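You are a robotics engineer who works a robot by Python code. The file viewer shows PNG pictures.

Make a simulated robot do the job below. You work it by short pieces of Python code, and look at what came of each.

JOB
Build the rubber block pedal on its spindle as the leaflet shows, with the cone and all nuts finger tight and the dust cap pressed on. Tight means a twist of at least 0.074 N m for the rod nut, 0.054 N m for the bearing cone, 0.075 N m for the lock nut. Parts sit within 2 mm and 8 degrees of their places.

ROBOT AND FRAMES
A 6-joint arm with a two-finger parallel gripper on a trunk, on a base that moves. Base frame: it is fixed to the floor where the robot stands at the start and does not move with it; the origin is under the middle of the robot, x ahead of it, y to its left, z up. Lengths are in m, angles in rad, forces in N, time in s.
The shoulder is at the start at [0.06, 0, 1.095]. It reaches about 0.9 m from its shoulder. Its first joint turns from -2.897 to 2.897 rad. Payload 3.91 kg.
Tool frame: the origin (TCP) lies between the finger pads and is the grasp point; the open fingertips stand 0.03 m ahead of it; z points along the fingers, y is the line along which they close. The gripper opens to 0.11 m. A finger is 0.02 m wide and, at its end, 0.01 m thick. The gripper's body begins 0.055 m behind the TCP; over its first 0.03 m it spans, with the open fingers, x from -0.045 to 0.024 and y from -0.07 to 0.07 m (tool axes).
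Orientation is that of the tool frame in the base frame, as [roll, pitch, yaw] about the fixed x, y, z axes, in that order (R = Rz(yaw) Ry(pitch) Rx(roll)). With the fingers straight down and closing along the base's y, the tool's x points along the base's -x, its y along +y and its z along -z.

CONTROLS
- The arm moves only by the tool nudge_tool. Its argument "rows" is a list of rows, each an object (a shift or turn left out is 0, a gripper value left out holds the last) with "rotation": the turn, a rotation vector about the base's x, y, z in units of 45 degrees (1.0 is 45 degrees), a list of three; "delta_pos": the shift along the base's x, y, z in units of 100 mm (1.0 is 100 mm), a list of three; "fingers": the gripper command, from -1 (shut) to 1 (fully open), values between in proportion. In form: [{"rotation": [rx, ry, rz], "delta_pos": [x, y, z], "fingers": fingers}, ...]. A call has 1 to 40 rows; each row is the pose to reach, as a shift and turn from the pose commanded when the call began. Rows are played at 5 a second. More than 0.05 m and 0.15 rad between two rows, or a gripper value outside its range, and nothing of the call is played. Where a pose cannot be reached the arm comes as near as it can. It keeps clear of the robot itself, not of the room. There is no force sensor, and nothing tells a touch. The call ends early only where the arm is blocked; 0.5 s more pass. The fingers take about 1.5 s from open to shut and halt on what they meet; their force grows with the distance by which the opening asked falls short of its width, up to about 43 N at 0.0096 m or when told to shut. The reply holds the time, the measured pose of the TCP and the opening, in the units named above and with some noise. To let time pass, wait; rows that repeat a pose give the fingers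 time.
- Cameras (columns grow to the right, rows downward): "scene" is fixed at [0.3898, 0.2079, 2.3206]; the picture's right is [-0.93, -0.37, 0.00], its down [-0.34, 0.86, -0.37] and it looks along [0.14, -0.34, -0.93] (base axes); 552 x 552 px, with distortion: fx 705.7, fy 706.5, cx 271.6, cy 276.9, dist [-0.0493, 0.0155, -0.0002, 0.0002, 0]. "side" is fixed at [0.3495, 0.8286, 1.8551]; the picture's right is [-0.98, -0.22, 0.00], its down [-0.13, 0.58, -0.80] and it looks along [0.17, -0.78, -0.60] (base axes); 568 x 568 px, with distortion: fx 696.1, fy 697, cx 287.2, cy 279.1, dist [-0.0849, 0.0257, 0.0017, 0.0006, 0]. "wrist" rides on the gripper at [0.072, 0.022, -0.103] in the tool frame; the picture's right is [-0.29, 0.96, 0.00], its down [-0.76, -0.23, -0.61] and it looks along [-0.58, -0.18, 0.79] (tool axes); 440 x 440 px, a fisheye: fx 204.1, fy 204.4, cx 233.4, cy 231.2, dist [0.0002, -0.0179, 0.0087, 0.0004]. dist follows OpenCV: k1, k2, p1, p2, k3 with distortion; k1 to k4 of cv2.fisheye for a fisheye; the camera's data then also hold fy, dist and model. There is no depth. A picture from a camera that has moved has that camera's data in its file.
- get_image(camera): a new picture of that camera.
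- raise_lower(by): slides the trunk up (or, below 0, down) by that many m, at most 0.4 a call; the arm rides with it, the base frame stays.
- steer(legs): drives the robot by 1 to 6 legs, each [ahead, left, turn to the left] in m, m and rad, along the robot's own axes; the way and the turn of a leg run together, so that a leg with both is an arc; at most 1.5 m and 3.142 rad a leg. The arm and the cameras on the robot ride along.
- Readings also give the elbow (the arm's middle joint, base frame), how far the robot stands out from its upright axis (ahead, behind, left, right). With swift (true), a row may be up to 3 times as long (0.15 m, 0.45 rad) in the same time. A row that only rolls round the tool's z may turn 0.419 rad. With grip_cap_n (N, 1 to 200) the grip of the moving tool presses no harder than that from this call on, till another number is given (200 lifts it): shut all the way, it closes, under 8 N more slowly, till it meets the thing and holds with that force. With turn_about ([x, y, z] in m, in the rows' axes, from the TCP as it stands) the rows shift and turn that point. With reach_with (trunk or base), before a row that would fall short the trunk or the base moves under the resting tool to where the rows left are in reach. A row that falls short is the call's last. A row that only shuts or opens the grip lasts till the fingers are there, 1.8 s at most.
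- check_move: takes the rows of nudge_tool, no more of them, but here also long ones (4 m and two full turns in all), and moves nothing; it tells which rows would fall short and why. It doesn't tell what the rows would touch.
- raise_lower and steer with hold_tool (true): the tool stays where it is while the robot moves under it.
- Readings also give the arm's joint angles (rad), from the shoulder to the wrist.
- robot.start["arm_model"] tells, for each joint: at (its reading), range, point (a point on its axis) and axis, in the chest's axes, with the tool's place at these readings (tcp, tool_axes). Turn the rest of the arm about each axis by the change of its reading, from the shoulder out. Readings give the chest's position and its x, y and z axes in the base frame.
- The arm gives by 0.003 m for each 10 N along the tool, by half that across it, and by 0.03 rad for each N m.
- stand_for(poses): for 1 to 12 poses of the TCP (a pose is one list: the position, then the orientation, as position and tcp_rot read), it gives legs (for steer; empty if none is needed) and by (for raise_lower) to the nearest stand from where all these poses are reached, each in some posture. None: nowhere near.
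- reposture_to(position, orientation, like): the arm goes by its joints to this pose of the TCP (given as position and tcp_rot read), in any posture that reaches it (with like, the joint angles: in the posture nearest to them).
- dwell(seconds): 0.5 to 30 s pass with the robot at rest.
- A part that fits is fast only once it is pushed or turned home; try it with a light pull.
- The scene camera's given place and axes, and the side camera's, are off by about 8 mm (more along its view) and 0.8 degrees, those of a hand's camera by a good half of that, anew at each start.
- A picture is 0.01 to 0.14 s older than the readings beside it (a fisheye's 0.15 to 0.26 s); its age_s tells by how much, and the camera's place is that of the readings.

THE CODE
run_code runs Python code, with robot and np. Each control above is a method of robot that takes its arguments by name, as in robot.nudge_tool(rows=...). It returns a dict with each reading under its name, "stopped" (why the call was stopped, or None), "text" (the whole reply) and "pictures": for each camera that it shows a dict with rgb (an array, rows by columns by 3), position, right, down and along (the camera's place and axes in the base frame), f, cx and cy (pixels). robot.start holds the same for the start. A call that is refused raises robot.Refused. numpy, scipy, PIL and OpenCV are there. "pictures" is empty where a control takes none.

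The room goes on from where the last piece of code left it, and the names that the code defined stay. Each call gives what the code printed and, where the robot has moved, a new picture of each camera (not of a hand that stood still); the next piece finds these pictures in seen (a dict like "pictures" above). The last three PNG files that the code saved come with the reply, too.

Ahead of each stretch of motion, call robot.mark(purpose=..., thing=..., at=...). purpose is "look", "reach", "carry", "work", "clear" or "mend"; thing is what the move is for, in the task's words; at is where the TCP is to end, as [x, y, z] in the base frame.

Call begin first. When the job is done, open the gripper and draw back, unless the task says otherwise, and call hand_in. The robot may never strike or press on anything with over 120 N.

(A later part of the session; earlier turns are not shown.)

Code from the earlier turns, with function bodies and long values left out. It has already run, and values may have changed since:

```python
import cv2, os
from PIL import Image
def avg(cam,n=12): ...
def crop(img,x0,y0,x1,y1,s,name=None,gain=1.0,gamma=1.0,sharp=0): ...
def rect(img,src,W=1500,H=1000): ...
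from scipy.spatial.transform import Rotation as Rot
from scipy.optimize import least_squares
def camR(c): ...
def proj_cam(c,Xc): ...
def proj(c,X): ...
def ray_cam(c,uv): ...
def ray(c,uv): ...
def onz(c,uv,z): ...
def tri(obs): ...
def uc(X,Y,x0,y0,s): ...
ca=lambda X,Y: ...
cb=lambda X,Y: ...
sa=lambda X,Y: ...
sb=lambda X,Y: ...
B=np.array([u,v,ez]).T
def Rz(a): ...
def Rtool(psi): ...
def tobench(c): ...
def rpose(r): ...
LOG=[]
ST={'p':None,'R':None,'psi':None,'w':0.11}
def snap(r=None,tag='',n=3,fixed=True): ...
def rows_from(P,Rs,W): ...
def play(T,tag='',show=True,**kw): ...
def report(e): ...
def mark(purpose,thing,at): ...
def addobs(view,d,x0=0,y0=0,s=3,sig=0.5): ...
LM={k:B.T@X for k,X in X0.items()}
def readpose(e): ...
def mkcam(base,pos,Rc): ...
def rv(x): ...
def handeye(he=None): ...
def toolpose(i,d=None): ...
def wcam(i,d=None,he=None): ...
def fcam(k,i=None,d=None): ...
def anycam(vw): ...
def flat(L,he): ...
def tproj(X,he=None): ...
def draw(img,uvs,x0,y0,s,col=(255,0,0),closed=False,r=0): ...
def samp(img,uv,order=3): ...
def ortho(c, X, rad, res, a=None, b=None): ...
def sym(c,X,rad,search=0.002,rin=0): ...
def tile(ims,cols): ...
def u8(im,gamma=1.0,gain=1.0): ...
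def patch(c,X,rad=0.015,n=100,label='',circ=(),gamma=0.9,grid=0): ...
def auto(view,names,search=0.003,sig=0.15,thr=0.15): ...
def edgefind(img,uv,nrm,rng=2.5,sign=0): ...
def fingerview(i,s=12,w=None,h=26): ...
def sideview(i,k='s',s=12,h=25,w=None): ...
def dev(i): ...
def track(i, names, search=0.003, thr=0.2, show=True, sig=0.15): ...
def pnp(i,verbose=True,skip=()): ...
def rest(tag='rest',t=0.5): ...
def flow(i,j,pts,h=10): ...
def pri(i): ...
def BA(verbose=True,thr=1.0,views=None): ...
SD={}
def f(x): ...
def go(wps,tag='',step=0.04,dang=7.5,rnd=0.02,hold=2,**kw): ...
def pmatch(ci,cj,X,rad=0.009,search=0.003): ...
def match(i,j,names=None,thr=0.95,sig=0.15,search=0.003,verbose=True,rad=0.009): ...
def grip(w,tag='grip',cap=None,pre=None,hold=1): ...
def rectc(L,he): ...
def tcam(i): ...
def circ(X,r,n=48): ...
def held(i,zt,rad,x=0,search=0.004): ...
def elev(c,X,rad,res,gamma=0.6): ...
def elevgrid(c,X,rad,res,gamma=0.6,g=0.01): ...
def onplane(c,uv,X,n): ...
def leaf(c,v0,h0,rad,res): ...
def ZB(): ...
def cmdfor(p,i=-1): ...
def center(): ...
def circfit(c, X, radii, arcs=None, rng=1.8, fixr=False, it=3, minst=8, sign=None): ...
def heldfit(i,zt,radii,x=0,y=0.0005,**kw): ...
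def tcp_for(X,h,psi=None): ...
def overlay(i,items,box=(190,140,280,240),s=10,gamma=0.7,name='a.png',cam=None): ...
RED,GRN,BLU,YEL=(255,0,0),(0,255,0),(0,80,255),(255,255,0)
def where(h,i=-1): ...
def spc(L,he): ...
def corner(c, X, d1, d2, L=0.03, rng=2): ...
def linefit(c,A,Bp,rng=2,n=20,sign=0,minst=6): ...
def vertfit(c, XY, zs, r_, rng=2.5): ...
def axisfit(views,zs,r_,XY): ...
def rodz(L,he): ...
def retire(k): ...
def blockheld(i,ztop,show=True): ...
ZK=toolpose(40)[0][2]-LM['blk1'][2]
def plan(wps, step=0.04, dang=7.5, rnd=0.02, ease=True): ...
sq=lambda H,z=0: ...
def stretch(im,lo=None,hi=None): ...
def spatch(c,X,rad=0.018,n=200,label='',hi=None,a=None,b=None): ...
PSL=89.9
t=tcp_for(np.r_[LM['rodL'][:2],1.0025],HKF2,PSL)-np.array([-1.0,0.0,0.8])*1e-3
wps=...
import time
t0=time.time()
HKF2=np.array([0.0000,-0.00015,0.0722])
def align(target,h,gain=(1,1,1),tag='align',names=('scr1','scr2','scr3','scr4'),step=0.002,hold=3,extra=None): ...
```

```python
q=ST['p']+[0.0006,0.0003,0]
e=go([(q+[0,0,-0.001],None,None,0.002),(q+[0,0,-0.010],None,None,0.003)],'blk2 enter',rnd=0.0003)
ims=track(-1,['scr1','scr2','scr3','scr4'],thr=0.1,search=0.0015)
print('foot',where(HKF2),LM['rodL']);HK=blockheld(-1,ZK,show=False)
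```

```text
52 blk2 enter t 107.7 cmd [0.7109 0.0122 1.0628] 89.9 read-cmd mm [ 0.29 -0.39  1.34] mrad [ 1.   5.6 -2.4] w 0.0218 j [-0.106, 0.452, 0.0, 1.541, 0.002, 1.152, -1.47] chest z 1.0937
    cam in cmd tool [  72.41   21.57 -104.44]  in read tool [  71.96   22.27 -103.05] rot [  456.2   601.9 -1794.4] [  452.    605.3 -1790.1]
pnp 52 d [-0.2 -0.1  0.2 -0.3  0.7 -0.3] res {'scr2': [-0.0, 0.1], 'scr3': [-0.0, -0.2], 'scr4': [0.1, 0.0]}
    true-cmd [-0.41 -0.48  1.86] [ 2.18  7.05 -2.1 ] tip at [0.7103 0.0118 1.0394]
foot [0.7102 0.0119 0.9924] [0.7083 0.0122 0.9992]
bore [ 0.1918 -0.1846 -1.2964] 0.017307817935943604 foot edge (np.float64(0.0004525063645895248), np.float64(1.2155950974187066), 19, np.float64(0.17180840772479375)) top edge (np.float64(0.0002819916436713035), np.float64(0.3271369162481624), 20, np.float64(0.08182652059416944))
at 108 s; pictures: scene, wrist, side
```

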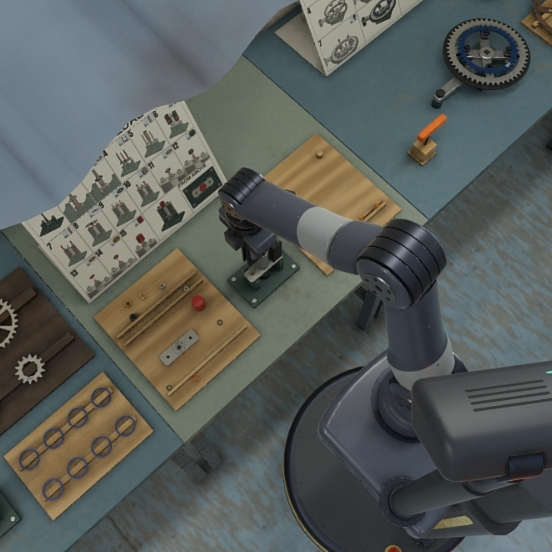

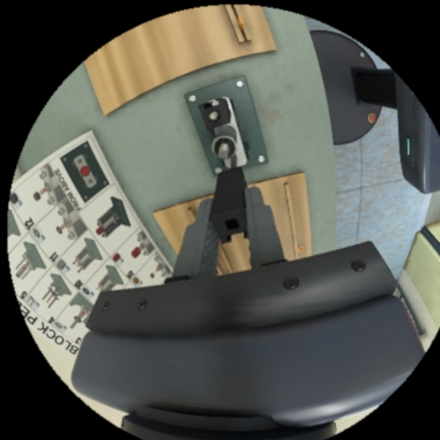

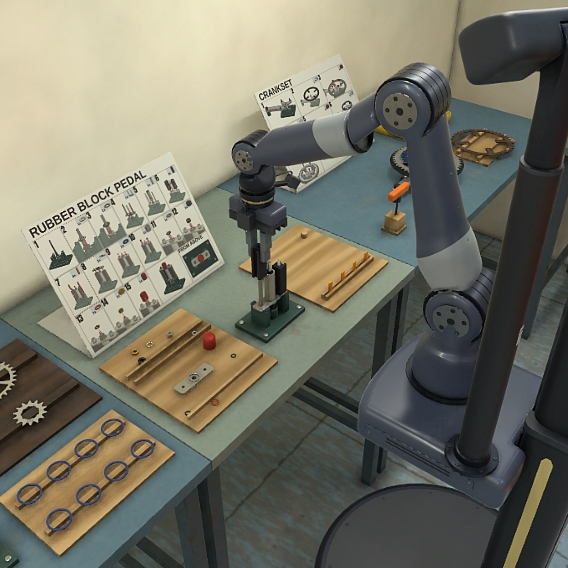

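```python
q=ST['p']+[-0.0014,0.0002,0]
e=go([(q+[0,0,-0.004],None,None,0.003),(q+[0,0,-0.016],None,None,0.004)],'blk2 shank',rnd=0.001)
ims=track(-1,['scr1','scr2','scr3','scr4'],thr=0.1,search=0.0015)
print('foot',where(HKF2),LM['rodL']);HK=blockheld(-1,ZK,show=False)
_=overlay(-1,[('t',sq(HKF2),RED),('w',circ(LM['rodR'],0.003),GRN),('w',circ(LM['rodL'],0.003),GRN),('w',circ(LM['sptop'],0.004),GRN)],box=(180,70,290,200),s=8,gamma=0.6)
```

```text
53 blk2 shank t 109.6 cmd [0.7095 0.0124 1.0468] 89.9 read-cmd mm [-2.29 -0.36  0.94] mrad [-1.   3.6 -2.4] w 0.0218 j [-0.11, 0.469, 0.0, 1.574, 0.002, 1.1, -1.464] chest z 1.0937
    cam in cmd tool [  71.48   24.13 -103.34]  in read tool [  71.27   22.04 -102.25] rot [  452.9   604.8 -1791.4] [  451.9   607.8 -1787.6]
pnp 53 d [ 0.2 -0.   0.1 -0.2 -0.5  0.1] res {'scr2': [-0.0, 0.0], 'scr3': [0.0, -0.0], 'scr4': [-0.0, 0.0]}
    true-cmd [-2.52  0.03  1.04] [ 0.88  2.67 -0.92] tip at [0.7069 0.0125 1.0226]
foot [0.707  0.0125 0.9756] [0.7083 0.0122 0.9992]
bore [ 0.2039 -0.1764 -1.2964] 0.01568049192428589 foot edge (np.float64(0.0005447431905150913), np.float64(0.8294703744271498), 20, np.float64(0.1395656691879823)) top edge (np.float64(0.000253982761465863), np.float64(-0.13747569514465843), 20, np.float64(0.10503048531355463))
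at 110 s; pictures: scene, wrist, side, a.png
```

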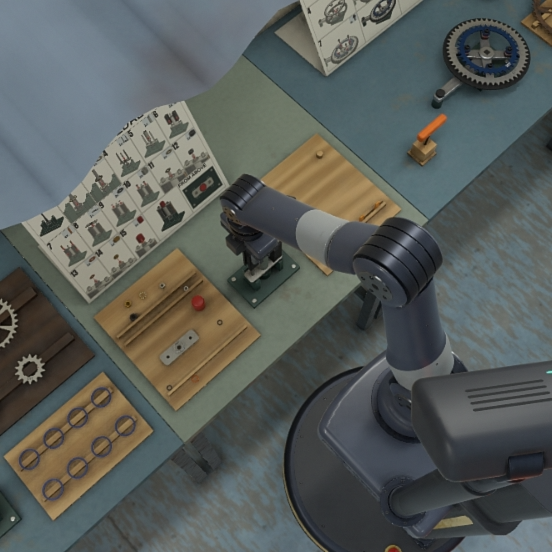

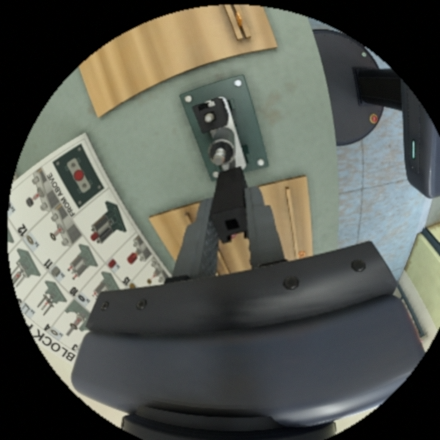

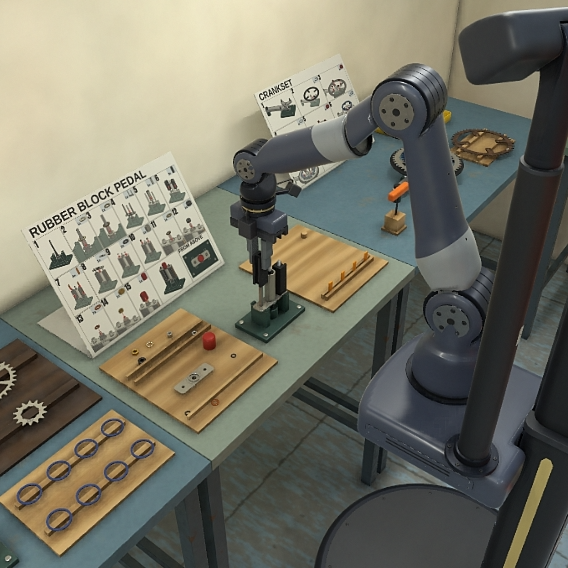

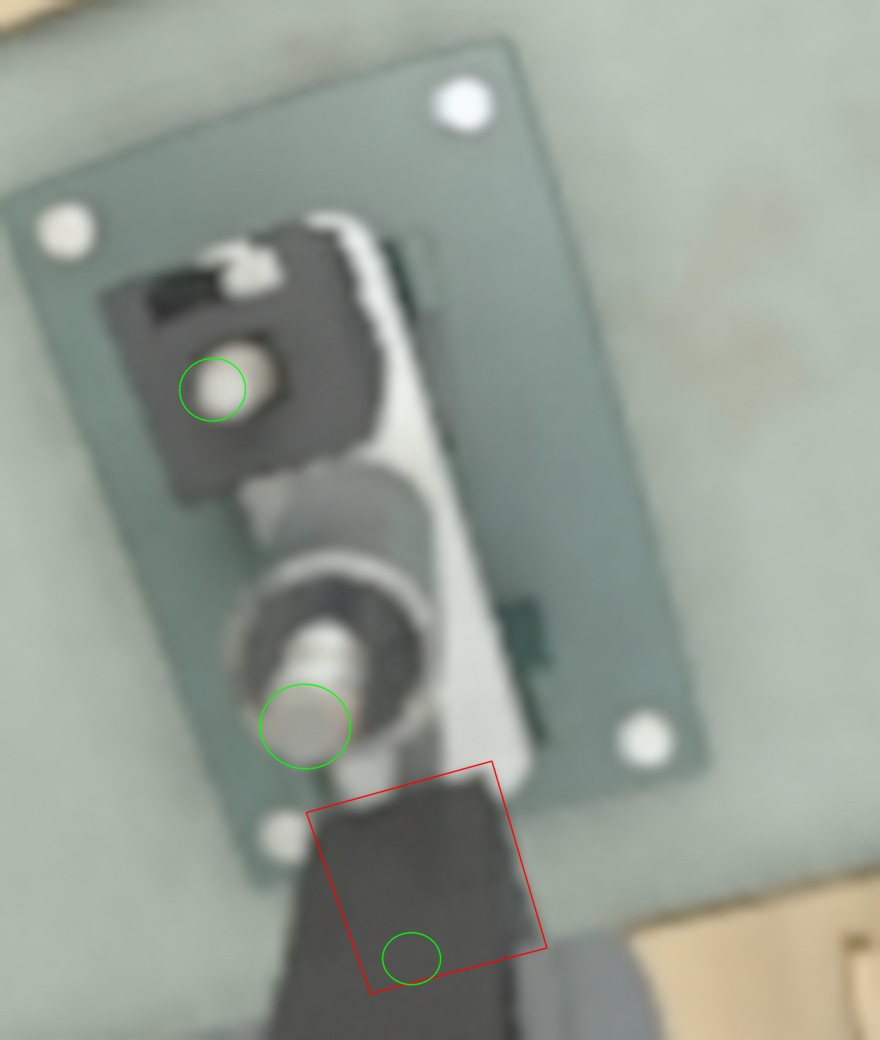

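```python
q=ST['p']+[0.0006,-0.0002,0]
e=go([(q+[0,0,-0.055],None,None,0.012),(q+[0,0,-0.0635],None,None,0.004)],'blk2 seat',rnd=0.002)
ims=track(-1,['scr1','scr2','scr3','scr4'],thr=0.1,search=0.0015)
print('foot',where(HKF2),LM['rodL'])
if where(HKF2)[2]<0.9148:
    mark('clear','rubber block',[0.71,0.012,1.05])
    e=grip(0.032,'blk2 release',hold=0)
    e=go([([0.7098,0.012,1.05],None,None)],'above blocks',step=0.03)
    ims=track(-1,['scr1','scr2','scr3','scr4'],thr=0.1,search=0.0015)
_=overlay(-1,[('w',circ(LM['rodR'],0.003),GRN),('w',circ(LM['rodL'],0.003),GRN),('w',circ(LM['sptop'],0.004),GRN)],box=(175,80,285,220),s=9,gamma=0.6)
```

```text
54 blk2 seat t 111.9 cmd [0.7101 0.0122 0.9833] 89.9 read-cmd mm [-0.64  0.01  3.44] mrad [ 1.   5.6 -2.4] w 0.0218 j [-0.106, 0.576, 0.0, 1.635, 0.003, 0.934, -1.47] chest z 1.0937
    cam in cmd tool [  73.06   23.34 -104.14]  in read tool [  73.02   23.08 -100.65] rot [  454.    605.  -1794.1] [  449.8   608.4 -1789.9]
pnp 54 d [-0.4 -0.2  0.  -0.5  0.7  0.6] res {'scr2': [-0.0, -0.0], 'scr3': [0.0, -0.1], 'scr4': [0.0, 0.1]}
    true-cmd [-1.89 -0.62  2.6 ] [ 2.03  5.47 -1.62] tip at [0.7081 0.0117 0.9607]
foot [0.708  0.0118 0.9137] [0.7083 0.0122 0.9992]
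55 blk2 release t 112.5 cmd [0.7101 0.0122 0.9833] 89.9 read-cmd mm [-2.59 -1.02  2.34] mrad [-5.  -0.6 -2.4] w 0.032 j [-0.11, 0.574, 0.0, 1.641, -0.005, 0.925, -1.461] chest z 1.0937
    cam in cmd tool [  72.18   24.53 -104.04]  in read tool [  71.72   21.7  -101.36] rot [  442.9   604.7 -1792.7] [  448.5   606.9 -1790. ]
56 above blocks t 114.6 cmd [0.7098 0.012  1.05  ] 89.9 read-cmd mm [ 0.43 -0.18  1.3 ] mrad [-5.  -0.6 -2.4] w 0.032 j [-0.108, 0.464, 0.0, 1.567, -0.005, 1.108, -1.464] chest z 1.0937
    cam in cmd tool [  73.44   23.38 -104.7 ]  in read tool [  73.84   23.58 -103.05] rot [  444.7   603.2 -1792.4] [  450.3   605.4 -1789.7]
pnp 56 d [-1.1 -0.1  0.  -0.1  2.8  0.3] res {'scr2': [0.0, 0.0], 'scr3': [-0.0, -0.1], 'scr4': [0.1, 0.1]}
    true-cmd [-1.83 -1.17  1.64] [-4.24  2.39 -1.36] tip at [0.7079 0.0107 1.0264]
at 115 s; pictures: scene, wrist, side, a.png
```

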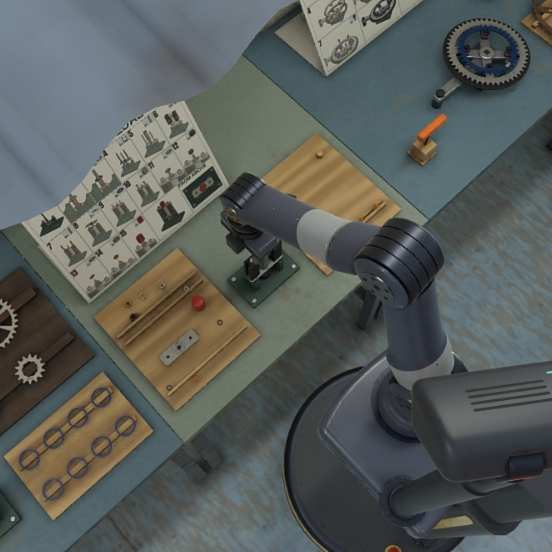

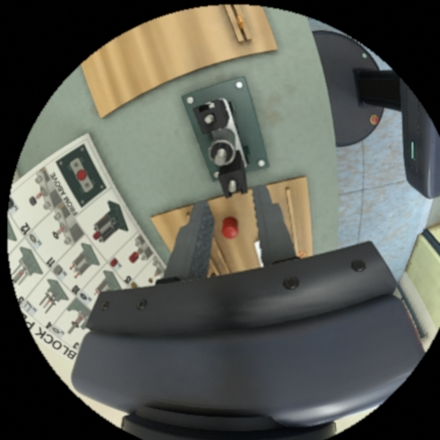

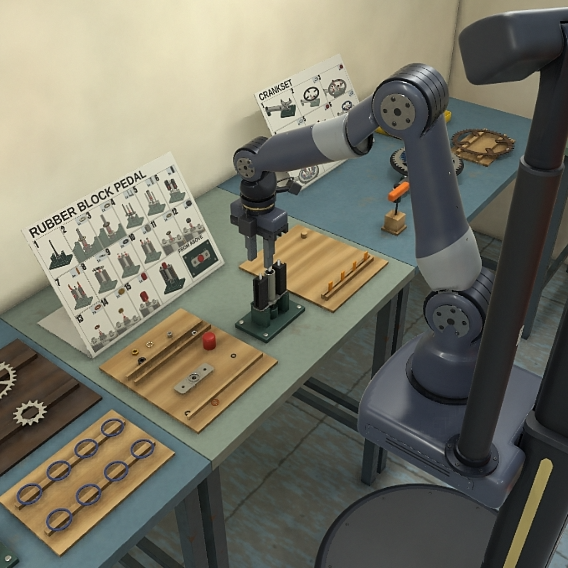

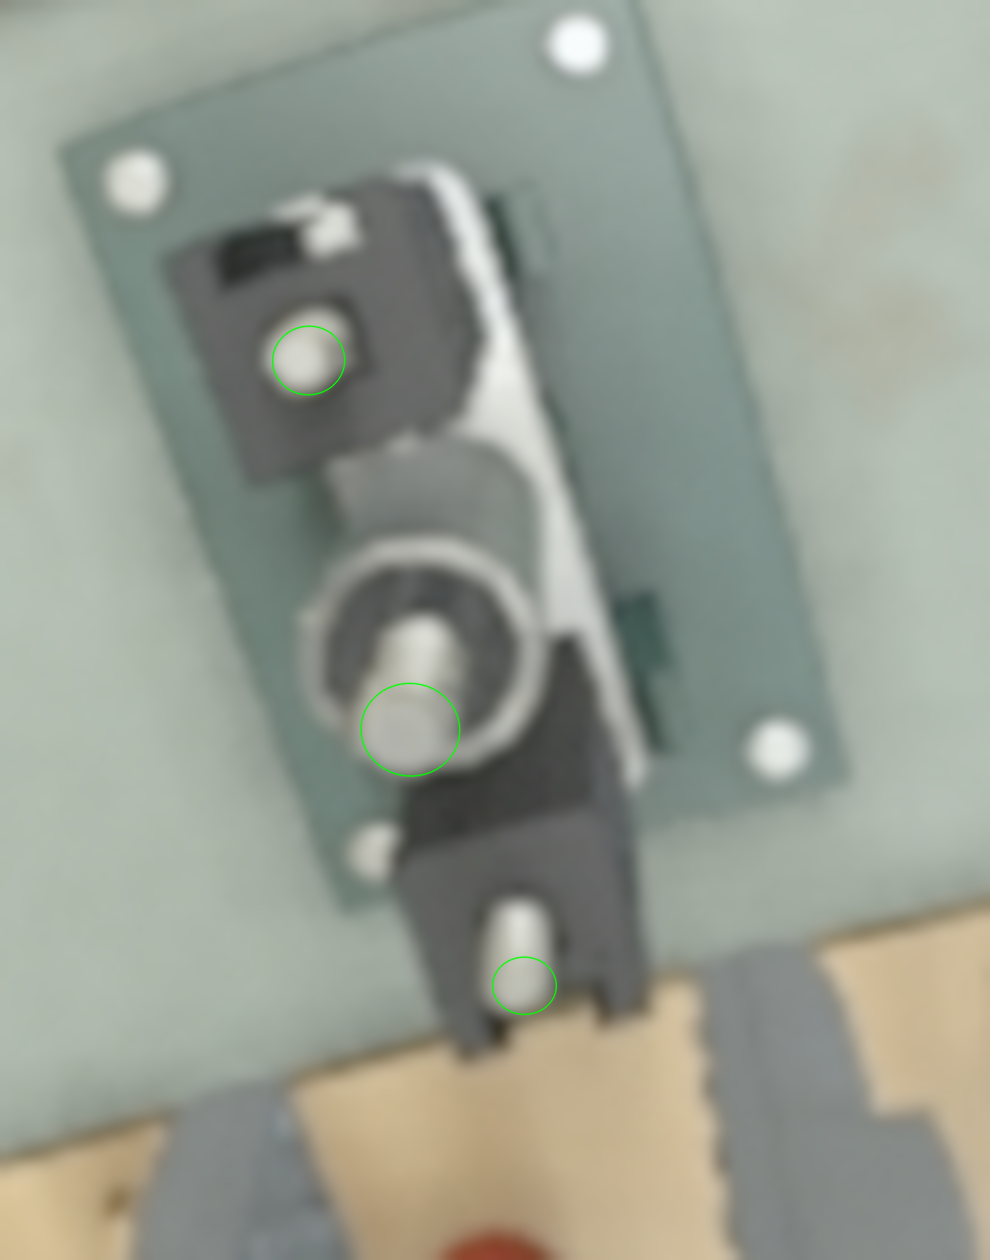

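```python
AM=robot.start['arm_model'];JI=[0,1,3,4,5,6]
CH=B.T@np.array([0.1925,-0.1232,1.095]);CR=B.T@Rot.from_euler('z',-0.4470).as_matrix()
def fk(q):
    p=np.array(AM['tcp']);R=np.array(AM['tool_axes']).T
    for j,a in list(zip(JI,q))[::-1]:
        Rj=rv(np.array(AM['axis'][j])/np.linalg.norm(AM['axis'][j])*(a-AM['at'][j]));pt=np.array(AM['point'][j])
        p=pt+Rj@(p-pt);R=Rj@R
    return CH+CR@p,CR@R
def ik(p,R,q0):
    def f(q):
        a,b=fk(q);return np.r_[a-p,0.3*Rot.from_matrix(b@R.T).as_rotvec()]
    return least_squares(f,q0).x
prev=None
for i,e_ in enumerate(LOG):
    q0=np.array(e_['r']['joint angles'])[JI];qc=ik(e_['cmd_p'],e_['cmd_R'],q0);qt=ik(*toolpose(i),q0)
    if prev is not None: print(i,e_['tag'][:14].ljust(14),'dqc',np.round((qc-prev)*1e3).astype(int)[[0,1,2,4]],'true-cmd',np.round((qt-qc)*1e3,1),'read-cmd',np.round((q0-qc)*1e3,1)[[0,1,2,4]])
    prev=qc
```

```text
1 way1           dqc [ 321  305  -14 -291] true-cmd [ 2.2  4.  -5.1  0.6  6.5  0. ] read-cmd [ 2.4 -0.6 -4.   7.4]
2 way2           dqc [  80  368 -237 -131] true-cmd [ 2.5 -1.5 -2.3  2.9  9.3 -1.9] read-cmd [ 4.3 -5.2  1.6  8.4]
3 seal hover     dqc [   1  227 -128  -99] true-cmd [-1.7 -5.9  5.7  0.2 -0.8  3.6] read-cmd [ -1.8 -12.4  12.7  -4.3]
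4 seal down      dqc [  1  76   7 -82] true-cmd [-1.4 -2.5 -1.2 -0.3  6.4  4.6] read-cmd [-1.3 -6.1  5.   1. ]
5 rest           dqc [0 0 0 0] true-cmd [-2.3 -1.1 -0.3 -1.7  2.8  6. ] read-cmd [-1.3 -6.1  5.   1. ]
6 seal touch     dqc [-1  7 -3 -4] true-cmd [-1.5 -5.8  1.7 -0.9  5.4  4.5] read-cmd [ -0.4 -10.2   5.9   3.1]
7 seal grip      dqc [ 0 -4  0  4] true-cmd [-2.2 -0.7 -1.2 -2.7  7.   6.2] read-cmd [-2.4 -6.   3.9  5. ]
8 seal over spin dqc [ 447 -511  282  229] true-cmd [ 2.8 -4.3  1.9 -1.4  3.5  0.5] read-cmd [ 4.3 -7.5  2.8  4. ]
9 seal on spindl dqc [   2  162   97 -259] true-cmd [ 5.2 -4.   0.8 -2.7  5.5 -0.8] read-cmd [ 7.5 -8.4  4.   4.5]
10 seal release   dqc [0 0 0 0] true-cmd [ 5.6 -3.8  2.4 -4.4  3.5  0.4] read-cmd [ 7.5 -6.4  4.   4.5]
11 bigret hover   dqc [-239  439 -663  224] true-cmd [-0.2  4.4 -4.3 -2.7  3.8  4.7] read-cmd [ 0.8 -2.3  5.  -1.6]
12 bigret down    dqc [ -1  38   8 -46] true-cmd [-0.9 -3.4  3.6 -2.7  3.2  5. ] read-cmd [ -0.  -12.4  15.2  -2.8]
13 bigret grip    dqc [ 1  6 -7  0] true-cmd [-0.7 -7.7  9.7 -1.9 -0.5  4.2] read-cmd [ -0.6 -13.8  17.7  -4.9]
14 bigret over sp dqc [ 233 -635  580   55] true-cmd [ 1.9 -6.6  4.3 -3.9  4.5  2.6] read-cmd [  3.3 -11.    6.5   5.6]
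15 settle         dqc [0 0 0 0] true-cmd [ 1.6 -6.3  4.4 -3.9  4.1  2.7] read-cmd [  3.3 -11.    6.5   3.6]
16 bigret at tip  dqc [  2  25  14 -39] true-cmd [-0.8 -2.7 -0.1 -5.4  5.4  5.8] read-cmd [ 1.3 -7.6  3.5  4.2]
17 bigret low     dqc [   0  129   68 -197] true-cmd [-0.5 -4.6  2.5 -4.   3.8  5.8] read-cmd [ 1.2 -7.4  5.4  3.2]
18 bigret release dqc [0 0 0 0] true-cmd [ 0.2 -3.7  2.9 -5.   2.9  6. ] read-cmd [ 1.2 -7.4  5.4  3.2]
19 to rods        dqc [ 416   23 -311  288] true-cmd [ 4.8 -1.6 -2.8 -0.3  6.4 -3.8] read-cmd [ 6.6 -3.1  0.2  5.4]
20 rods hover     dqc [ 144  175 -159  -15] true-cmd [ 2.9 -2.  -2.3  0.1  6.5 -3.2] read-cmd [ 3.1 -5.7  0.7  4.6]
21 rods down      dqc [   2   87   30 -117] true-cmd [ 1.8  0.7 -1.3 -2.3  5.8 -4.2] read-cmd [ 3.5 -4.1  1.7  6. ]
22 rods grip      dqc [0 0 0 0] true-cmd [ 0.9 -0.4  1.4 -5.1  0.7  4.9] read-cmd [ 1.5 -4.1  5.7 -0. ]
23 plate over spi dqc [-562 -505  285  220] true-cmd [-2.  -4.   7.  -1.1 -4.3  6.9] read-cmd [-2.  -7.4  7.  -2.4]
24 plate low      dqc [   3  155  132 -287] true-cmd [ 2.8 -0.8  1.2  3.4 -1.5 -1.9] read-cmd [ 2.4 -3.1  1.2  2.1]
25 plate seat     dqc [ -3  27  17 -43] true-cmd [-3.  -3.7  4.2 -7.6 -5.  10.1] read-cmd [-1.9 -6.8  5.3 -3.4]
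26 plate press    dqc [ 0  6  2 -8] true-cmd [-1.9 -8.9  1.7 -6.1  3.2  9. ] read-cmd [  1.1 -10.6   1.1   6.7]
27 plate release  dqc [ 0 -5 -2  8] true-cmd [ 3.3 -4.1  7.6 -0.3 -3.5  0.7] read-cmd [ 3.1 -7.2  6.2  0.2]
28 above rods     dqc [   0 -126  -79  205] true-cmd [-1.  -2.4 -1.4 -1.6  2.9  4.5] read-cmd [ 1.3 -4.7 -1.8  6.7]
29 barrel hover   dqc [ 510  618 -811  192] true-cmd [ 2.4 -5.   3.8  2.8  3.   0.8] read-cmd [  1.8 -13.6  14.7   0.4]
30 barrel down    dqc [  0  54  26 -79] true-cmd [-1.2 -4.3  1.2 -1.3  2.9  7.3] read-cmd [-0.7 -9.5  8.2  1.8]
31 barrel grip    dqc [0 0 0 0] true-cmd [-2.4 -4.  -0.8 -5.4  6.5  9.1] read-cmd [-2.7 -7.5  5.2  4.8]
32 barrel over sp dqc [-514 -730  701   30] true-cmd [-9.8 -4.  -5.8 -2.9 13.6 16. ] read-cmd [-8.3 -5.  -4.9 14.1]
33 barrel mid     dqc [   6  143  136 -279] true-cmd [-0.3  0.9 -1.  -2.6  5.2  7.6] read-cmd [-0.6 -2.  -1.7  6. ]
34 barrel near    dqc [ -4  22  11 -33] true-cmd [-0.7 -1.8  1.  -3.2  5.4  7.9] read-cmd [ 0.4 -6.   3.   6.1]
35 barrel seat    dqc [  0  17   6 -23] true-cmd [-1.  -3.   0.3 -2.1  6.5  7.9] read-cmd [-1.1 -6.1  1.9  7.4]
36 barrel release dqc [0 0 0 0] true-cmd [ 2.6 -5.6  2.3  4.5  3.  -0.4] read-cmd [ 2.9 -8.1  5.9  1.4]
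37 above barrel   dqc [   0 -114  -72  186] true-cmd [ 4.1 -4.   1.7  5.   0.8 -1. ] read-cmd [ 3.9 -6.6  2.8  2. ]
38 blk1 hover     dqc [ 293  401 -401    0] true-cmd [ -1.5   3.7 -11.2  -3.2  13.6   5.1] read-cmd [-0.6 -2.2 -6.  13.5]
39 blk1 down      dqc [  1  58  25 -83] true-cmd [ 2.  -2.8  0.7  2.4  6.3  0.1] read-cmd [ 2.5 -5.8  3.7  7.5]
40 blk1 grip      dqc [0 0 0 0] true-cmd [ 0.1 -5.4  8.2 -0.5 -5.   3.3] read-cmd [  0.5 -10.8  11.7  -4.5]
41 blk1 over rod  dqc [-221 -490  346  145] true-cmd [-0.4 -4.3  2.8  0.8  3.1 -3.3] read-cmd [-0.  -7.6  3.   4.7]
42 blk1 align     dqc [ 2  4  1 -5] true-cmd [ 0.3 -4.7  0.9  0.6  5.8 -3.1] read-cmd [ 1.6 -7.   2.4  5.9]
43 blk1 enter     dqc [  0  12  13 -25] true-cmd [ 3.9 -3.5 -1.4  2.5  8.8 -7.7] read-cmd [ 4.1 -8.1  1.2  8.1]
44 blk1 shank     dqc [ -1  23  22 -45] true-cmd [-0.7 -2.5  1.5 -0.5  3.4 -2. ] read-cmd [-0.8 -5.   4.4  2.8]
45 blk1 seat      dqc [   1  107   67 -174] true-cmd [ -0.9 -10.1   8.7   0.3  -0.5  -1.4] read-cmd [ -1.6 -13.2  10.4   1.1]
46 blk1 release   dqc [0 0 0 0] true-cmd [-1.1 -8.7  8.7 -1.   0.   0. ] read-cmd [  0.4 -13.2  10.4   1.1]
47 blk2 hover     dqc [ 363  447 -783  336] true-cmd [-0.4 -1.6  0.7 -1.5  3.1  7.2] read-cmd [ 0.7 -5.8  2.7  4.6]
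48 blk2 down      dqc [  0  52  23 -75] true-cmd [-0.1 -0.5 -3.2 -0.4  7.2  5.8] read-cmd [ 2.7 -5.8  3.   4.3]
49 blk2 grip      dqc [0 0 0 0] true-cmd [-0.1 -3.3  5.5 -3.7 -2.8  7.4] read-cmd [-1.3 -8.8 12.  -2.7]
50 blk2 over rod  dqc [-506 -641  653  -12] true-cmd [-0.2 -4.4  4.8  2.4  3.9  0.9] read-cmd [ 0.5 -6.8  2.9  7. ]
51 align          dqc [ 1  4 -1 -3] true-cmd [ 1.  -6.1  3.2  2.5  7.9  0.1] read-cmd [ 1.1 -8.7  4.   9.8]
52 blk2 enter     dqc [ -1  15  12 -27] true-cmd [ 2.4 -0.3 -5.9  3.1 13.  -1.6] read-cmd [ 3.6 -4.6 -3.4 11.1]
53 blk2 shank     dqc [ -1  20  26 -46] true-cmd [-0.1 -6.2  5.6  1.3  3.2  0.5] read-cmd [ 0.4 -7.2  3.2  5.2]
54 blk2 seat      dqc [   1  109   64 -173] true-cmd [ 2.2 -6.7  1.1  3.2 10.9 -2.5] read-cmd [ 3.7 -9.2  0.5 11.8]
55 blk2 release   dqc [0 0 0 0] true-cmd [-0.7 -9.7  9.3 -5.6 -0.3  6.2] read-cmd [ -0.3 -11.2   6.5   2.8]
56 above blocks   dqc [   0 -113  -69  182] true-cmd [ 0.4 -5.6  2.6 -4.4  5.8  3. ] read-cmd [ 1.3 -8.   1.2  3.9]
at 115 s; pictures: none, as the robot has not moved
```

```python
addobs(56,dict(sptop=(410,728),rodR=(305,358),rodL=(523,984)),175,80,9,0.25);pnp(56)
ZT=0.9868
ims=[spatch(wcam(i),np.r_[LM[k][:2],ZT],label=f'{i}{k}',hi=170,n=225) for i,k in((56,'rodR'),(56,'rodL'),(53,'rodR'))]
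ims+=[spatch(wcam(i),LM['blk2'],label=f'{i}',a=Rz(-9)@[0,-1,0],b=Rz(-9)@[-1,0,0],hi=140,n=225) for i in (29,30,21)]
Image.fromarray(tile(ims,3)).save('a.png')
print([LM[f'ref{k}'] for k in(1,2,3,4)])
ims=[]
for i in (19,20,21,23,24,28,38):
    c=wcam(i);ims.append(u8(ortho(c,[0.648,-0.236,0.885],(0.1,0.024),0.00016,a=[0,-1,0],b=[0,0,-1]),0.9) if i in(21,38) else u8(ortho(c,[0.648,-0.236,0.8985],(0.1,0.012),0.00016),0.9))
    h,w=ims[-1].shape[:2]
    for x in np.arange(-0.33,-0.14,0.01):cv2.line(ims[-1],(int(w//2-(x+0.236)/0.00016),h//2-3),(int(w//2-(x+0.236)/0.00016),h//2+3),(0,0,255),1)
Image.fromarray(np.vstack(ims)).save('b.png')
```

```text
pnp 56 d [-1.1  0.1  0.  -0.9  2.5  0.1] res {'scr2': [0.0, -0.0], 'scr3': [-0.0, -0.2], 'scr4': [0.1, 0.1], 'sptop': [-0.2, 0.0], 'rodR': [0.2, 0.1], 'rodL': [0.0, 0.0]}
    true-cmd [-1.89 -0.99  1.64] [-5.01  2.08 -1.54] tip at [0.7079 0.0109 1.0264]
[array([ 0.6472, -0.1621,  0.8993]), array([ 0.6469, -0.2114,  0.8995]), array([ 0.6466, -0.261 ,  0.8996]), array([ 0.6462, -0.3111,  0.9004])]
at 115 s; pictures: a.png, b.png
```

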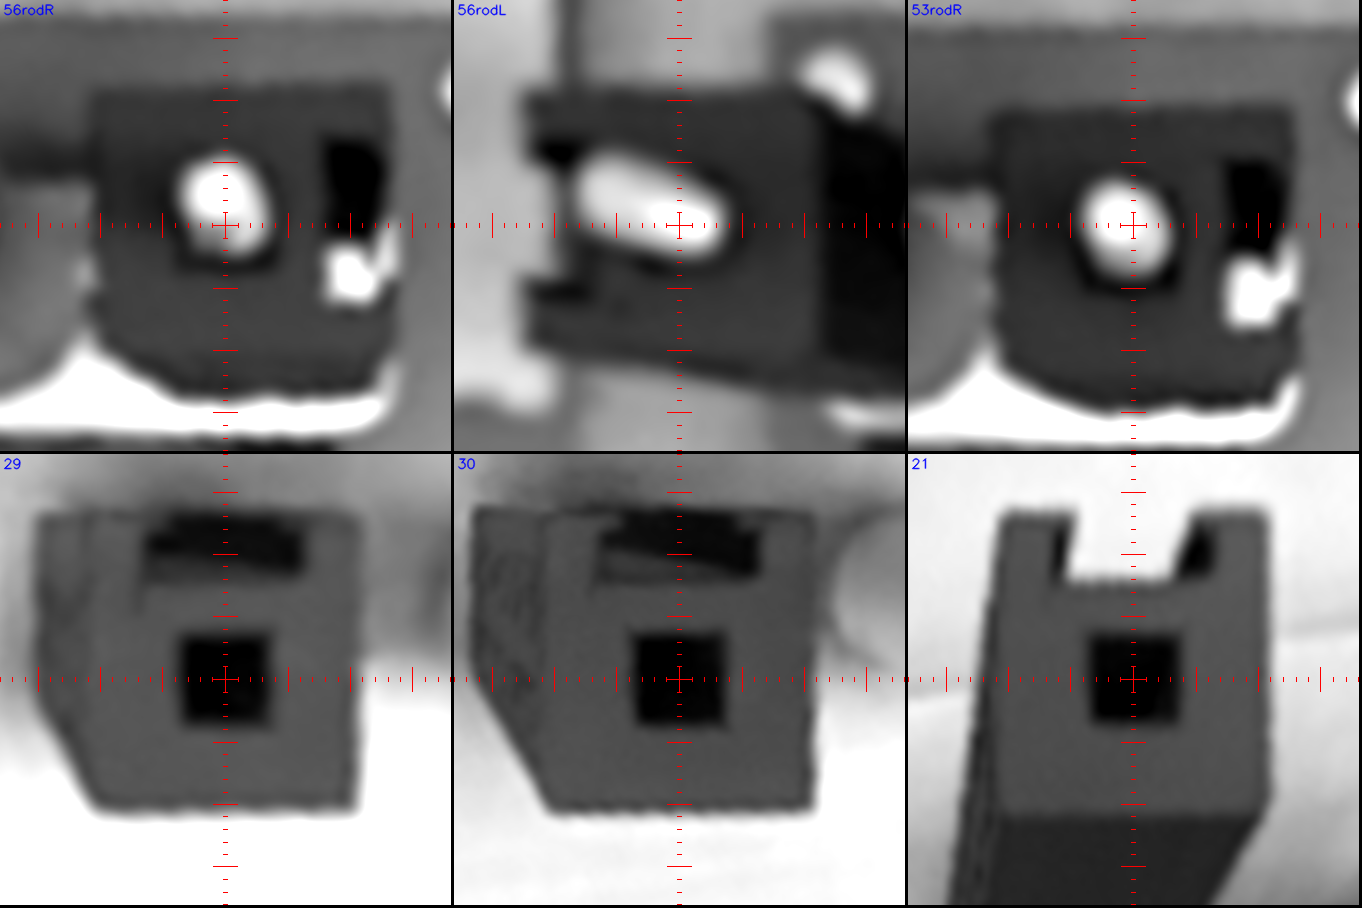

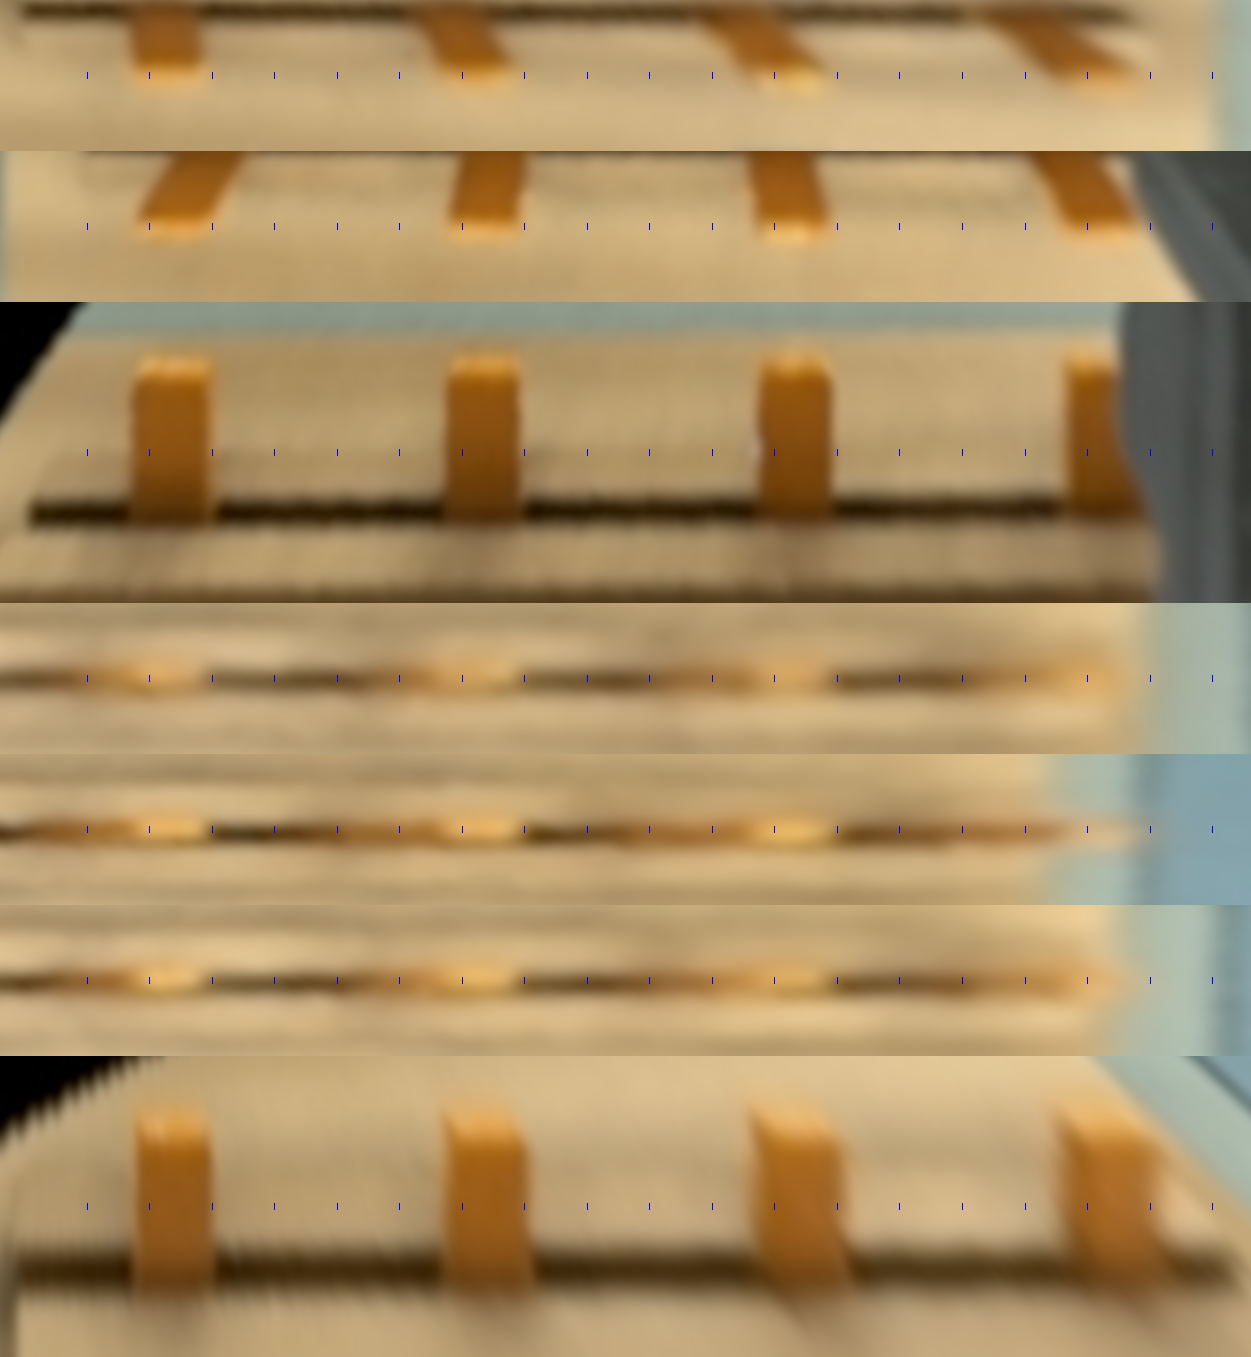

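```python
REF=[np.array([0.6483,x,0.8985]) for x in(-0.1635,-0.2134,-0.2634,-0.3130)]
DEVS=np.array([-1.2,-0.1,1.2])*1e-3
b=REF[0]
mark('reach','reflector',[b[0],b[1],0.912])
t=np.r_[b[:2],0.934]-DEVS
e=go([([0.70,-0.03,1.075],70,None),([t[0],t[1],1.01],-0.4,0.024),(t+[0,0,0.012],None,None),(t,None,None,0.006)],'ref1 hover',rnd=0.025)
crop(e['w']['rgb'],60,10,440,290,3.6,'a.png',gamma=0.8)
```

```text
57 ref1 hover t 118.9 cmd [ 0.6495 -0.1634  0.9328] -0.4 read-cmd mm [-1.87 -0.12  1.1 ] mrad [0.6 1.  0.4] w 0.0245 j [0.347, 0.611, 0.0, 1.805, 0.002, 0.728, -0.351] chest z 1.0937
    cam in cmd tool [  72.75   20.84 -103.9 ]  in read tool [  70.98   21.07 -102.72] rot [  450.4   604.  -1789.8] [  450.8   605.4 -1789.9]
at 119 s; pictures: scene, wrist, side, a.png
```

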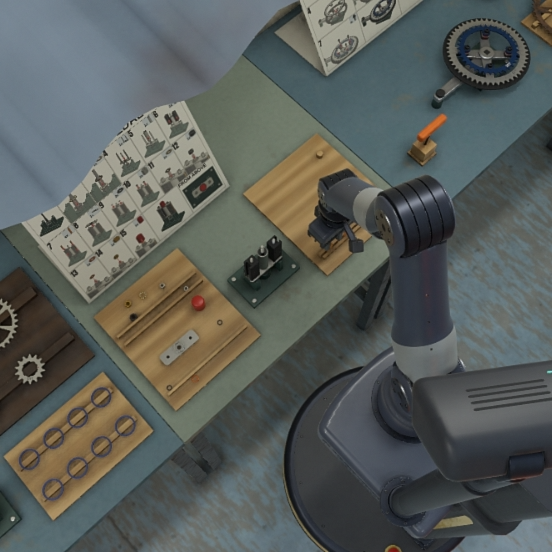

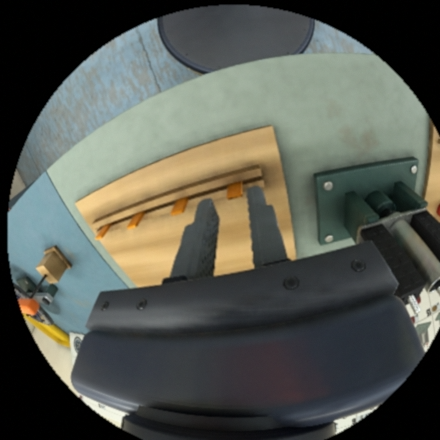

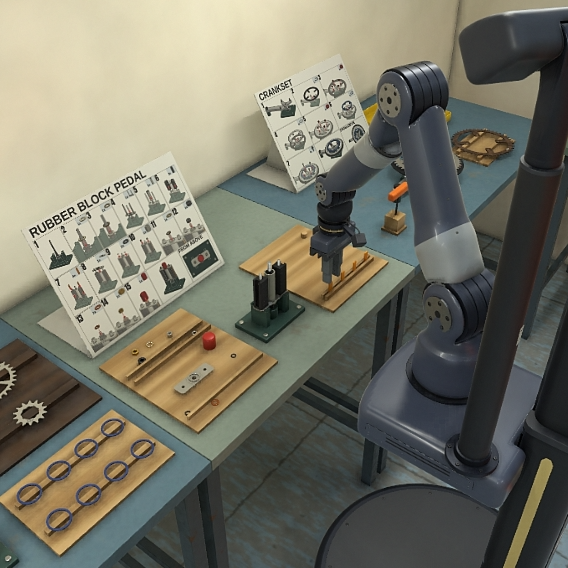

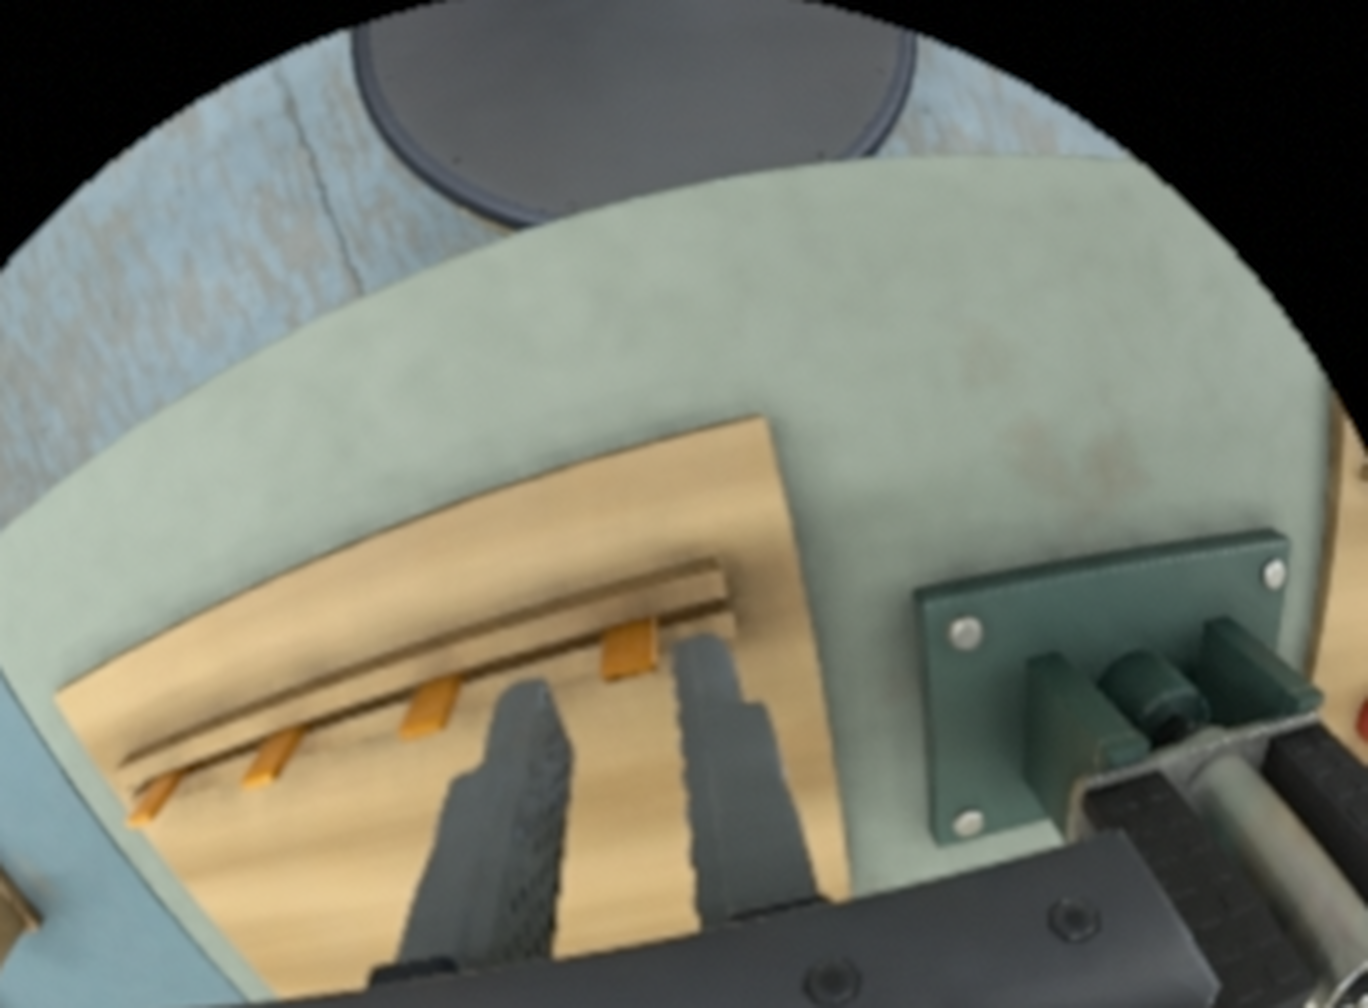

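```python
addobs(57,dict(b2c2=(765,418),b2c3=(54,694)),60,10,3.6,0.4)
ims=track(57,['scr2','scr3','scr4'],thr=0.25,sig=0.2)
LM['r2end']=np.array([0.643,-0.140,0.873])
for k,X in enumerate(REF):LM[f'R{k}']=X.copy()
def reftop(i,k):
    c=wcam(i%len(LOG));X=LM[f'R{k}']
    far=linefit(c,X+[0.0015,-0.004,0],X+[0.0015,0.004,0],n=9,minst=3)
    return far
Image.fromarray(tile([patch(wcam(57),LM[f'R{k}'],0.012,200,str(k),grid=0.001) for k in range(3)],3)).save('a.png')
print([reftop(57,k) for k in range(3)])
```

```text
pnp 57 d [-0.  -0.9 -0.3 -2.5  0.3 -1.1] res {'b2c2': [0.1, -0.7], 'b2c3': [-0.2, 0.0], 'scr2': [-0.1, 0.1], 'scr3': [-0.3, 0.2], 'scr4': [0.2, -0.1]}
    true-cmd [-1.36 -1.12  0.97] [-1.5   0.26  0.04] tip at [ 0.6481 -0.1646  0.9086]
[(np.float64(0.00015789202084443636), np.float64(0.4862411520186132), 9, np.float64(0.02230397039537261)), (np.float64(3.0137171586583087e-05), np.float64(4.389106079592956), 9, np.float64(0.019409252073724)), (np.float64(0.0008029267938073898), np.float64(1.9753507181497665), 1, np.float64(1.5090488808631316e-09))]
at 119 s; pictures: a.png
```

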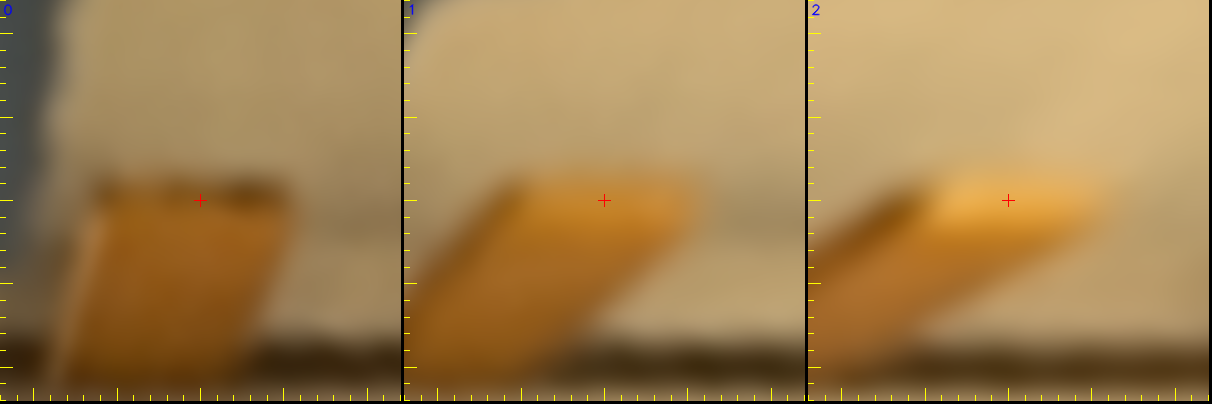

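```python
LM['R0'][1]=-0.1631
e=go([(ST['p']+[0,0.0009,-0.022],None,0.020)],'ref1 down',step=0.010,hold=0)
e=grip(0.0,'ref1 grip',cap=10,hold=2)
i=len(LOG)-1
match(57,i,['b2c2','b2c3','scr2','scr3','scr4','R1','R2'],thr=0.85,rad=0.007)
p,R=toolpose(i);HR=R.T@(LM['R0']-p);print(HR*1e3)
def rbox(H,z=0):return np.array(H)+np.array([[.0015,.006,z],[.0015,-.006,z],[-.0015,-.006,z],[-.0015,.006,z]])
_=overlay(i,[('t',rbox([HR[0],0,HR[2]]),BLU),('t',rbox([HR[0],0,HR[2]],0.0365),RED)],box=(200,165,270,235),s=12,gamma=0.7)
```

```text
58 ref1 down t 120.7 cmd [ 0.6495 -0.1625  0.9108] -0.4 read-cmd mm [-2.11 -1.68 -0.1 ] mrad [ 1.6  6.  -2.6] w 0.0205 j [0.346, 0.667, 0.0, 1.81, 0.0, 0.67, -0.346] chest z 1.0937
    cam in cmd tool [  72.29   20.16 -102.3 ]  in read tool [  70.87   21.84 -101.94] rot [  446.1   601.4 -1790.3] [  451.1   606.1 -1786.5]
59 ref1 grip t 122.8 cmd [ 0.6495 -0.1625  0.9108] -0.4 read-cmd mm [-2.2   0.15 -0.7 ] mrad [ 0.6  7.  -1.6] w 0.0112 j [0.342, 0.667, 0.0, 1.81, -0.002, 0.67, -0.342] chest z 1.0937
    cam in cmd tool [  75.06   20.61 -102.9 ]  in read tool [  73.61   20.42 -103.08] rot [  444.5   601.5 -1791.5] [  450.9   606.4 -1788.9]
pnp 59 d [ 1.3 -0.8  0.9 -1.6  0.4  0.2] res {'b2c2': [0.1, -0.7], 'b2c3': [-0.0, -0.1], 'scr2': [-0.2, 0.0], 'scr3': [0.1, 0.0], 'R1': [-0.1, 0.4], 'R2': [0.1, -0.1]}
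    true-cmd [-1.64 -1.05  0.57] [-1.06  5.97 -0.4 ] tip at [ 0.6477 -0.1636  0.8862]
    low {'scr4': 0.0}
[-0.5129  0.4698 12.8641]
at 123 s; pictures: scene, wrist, side, a.png
```

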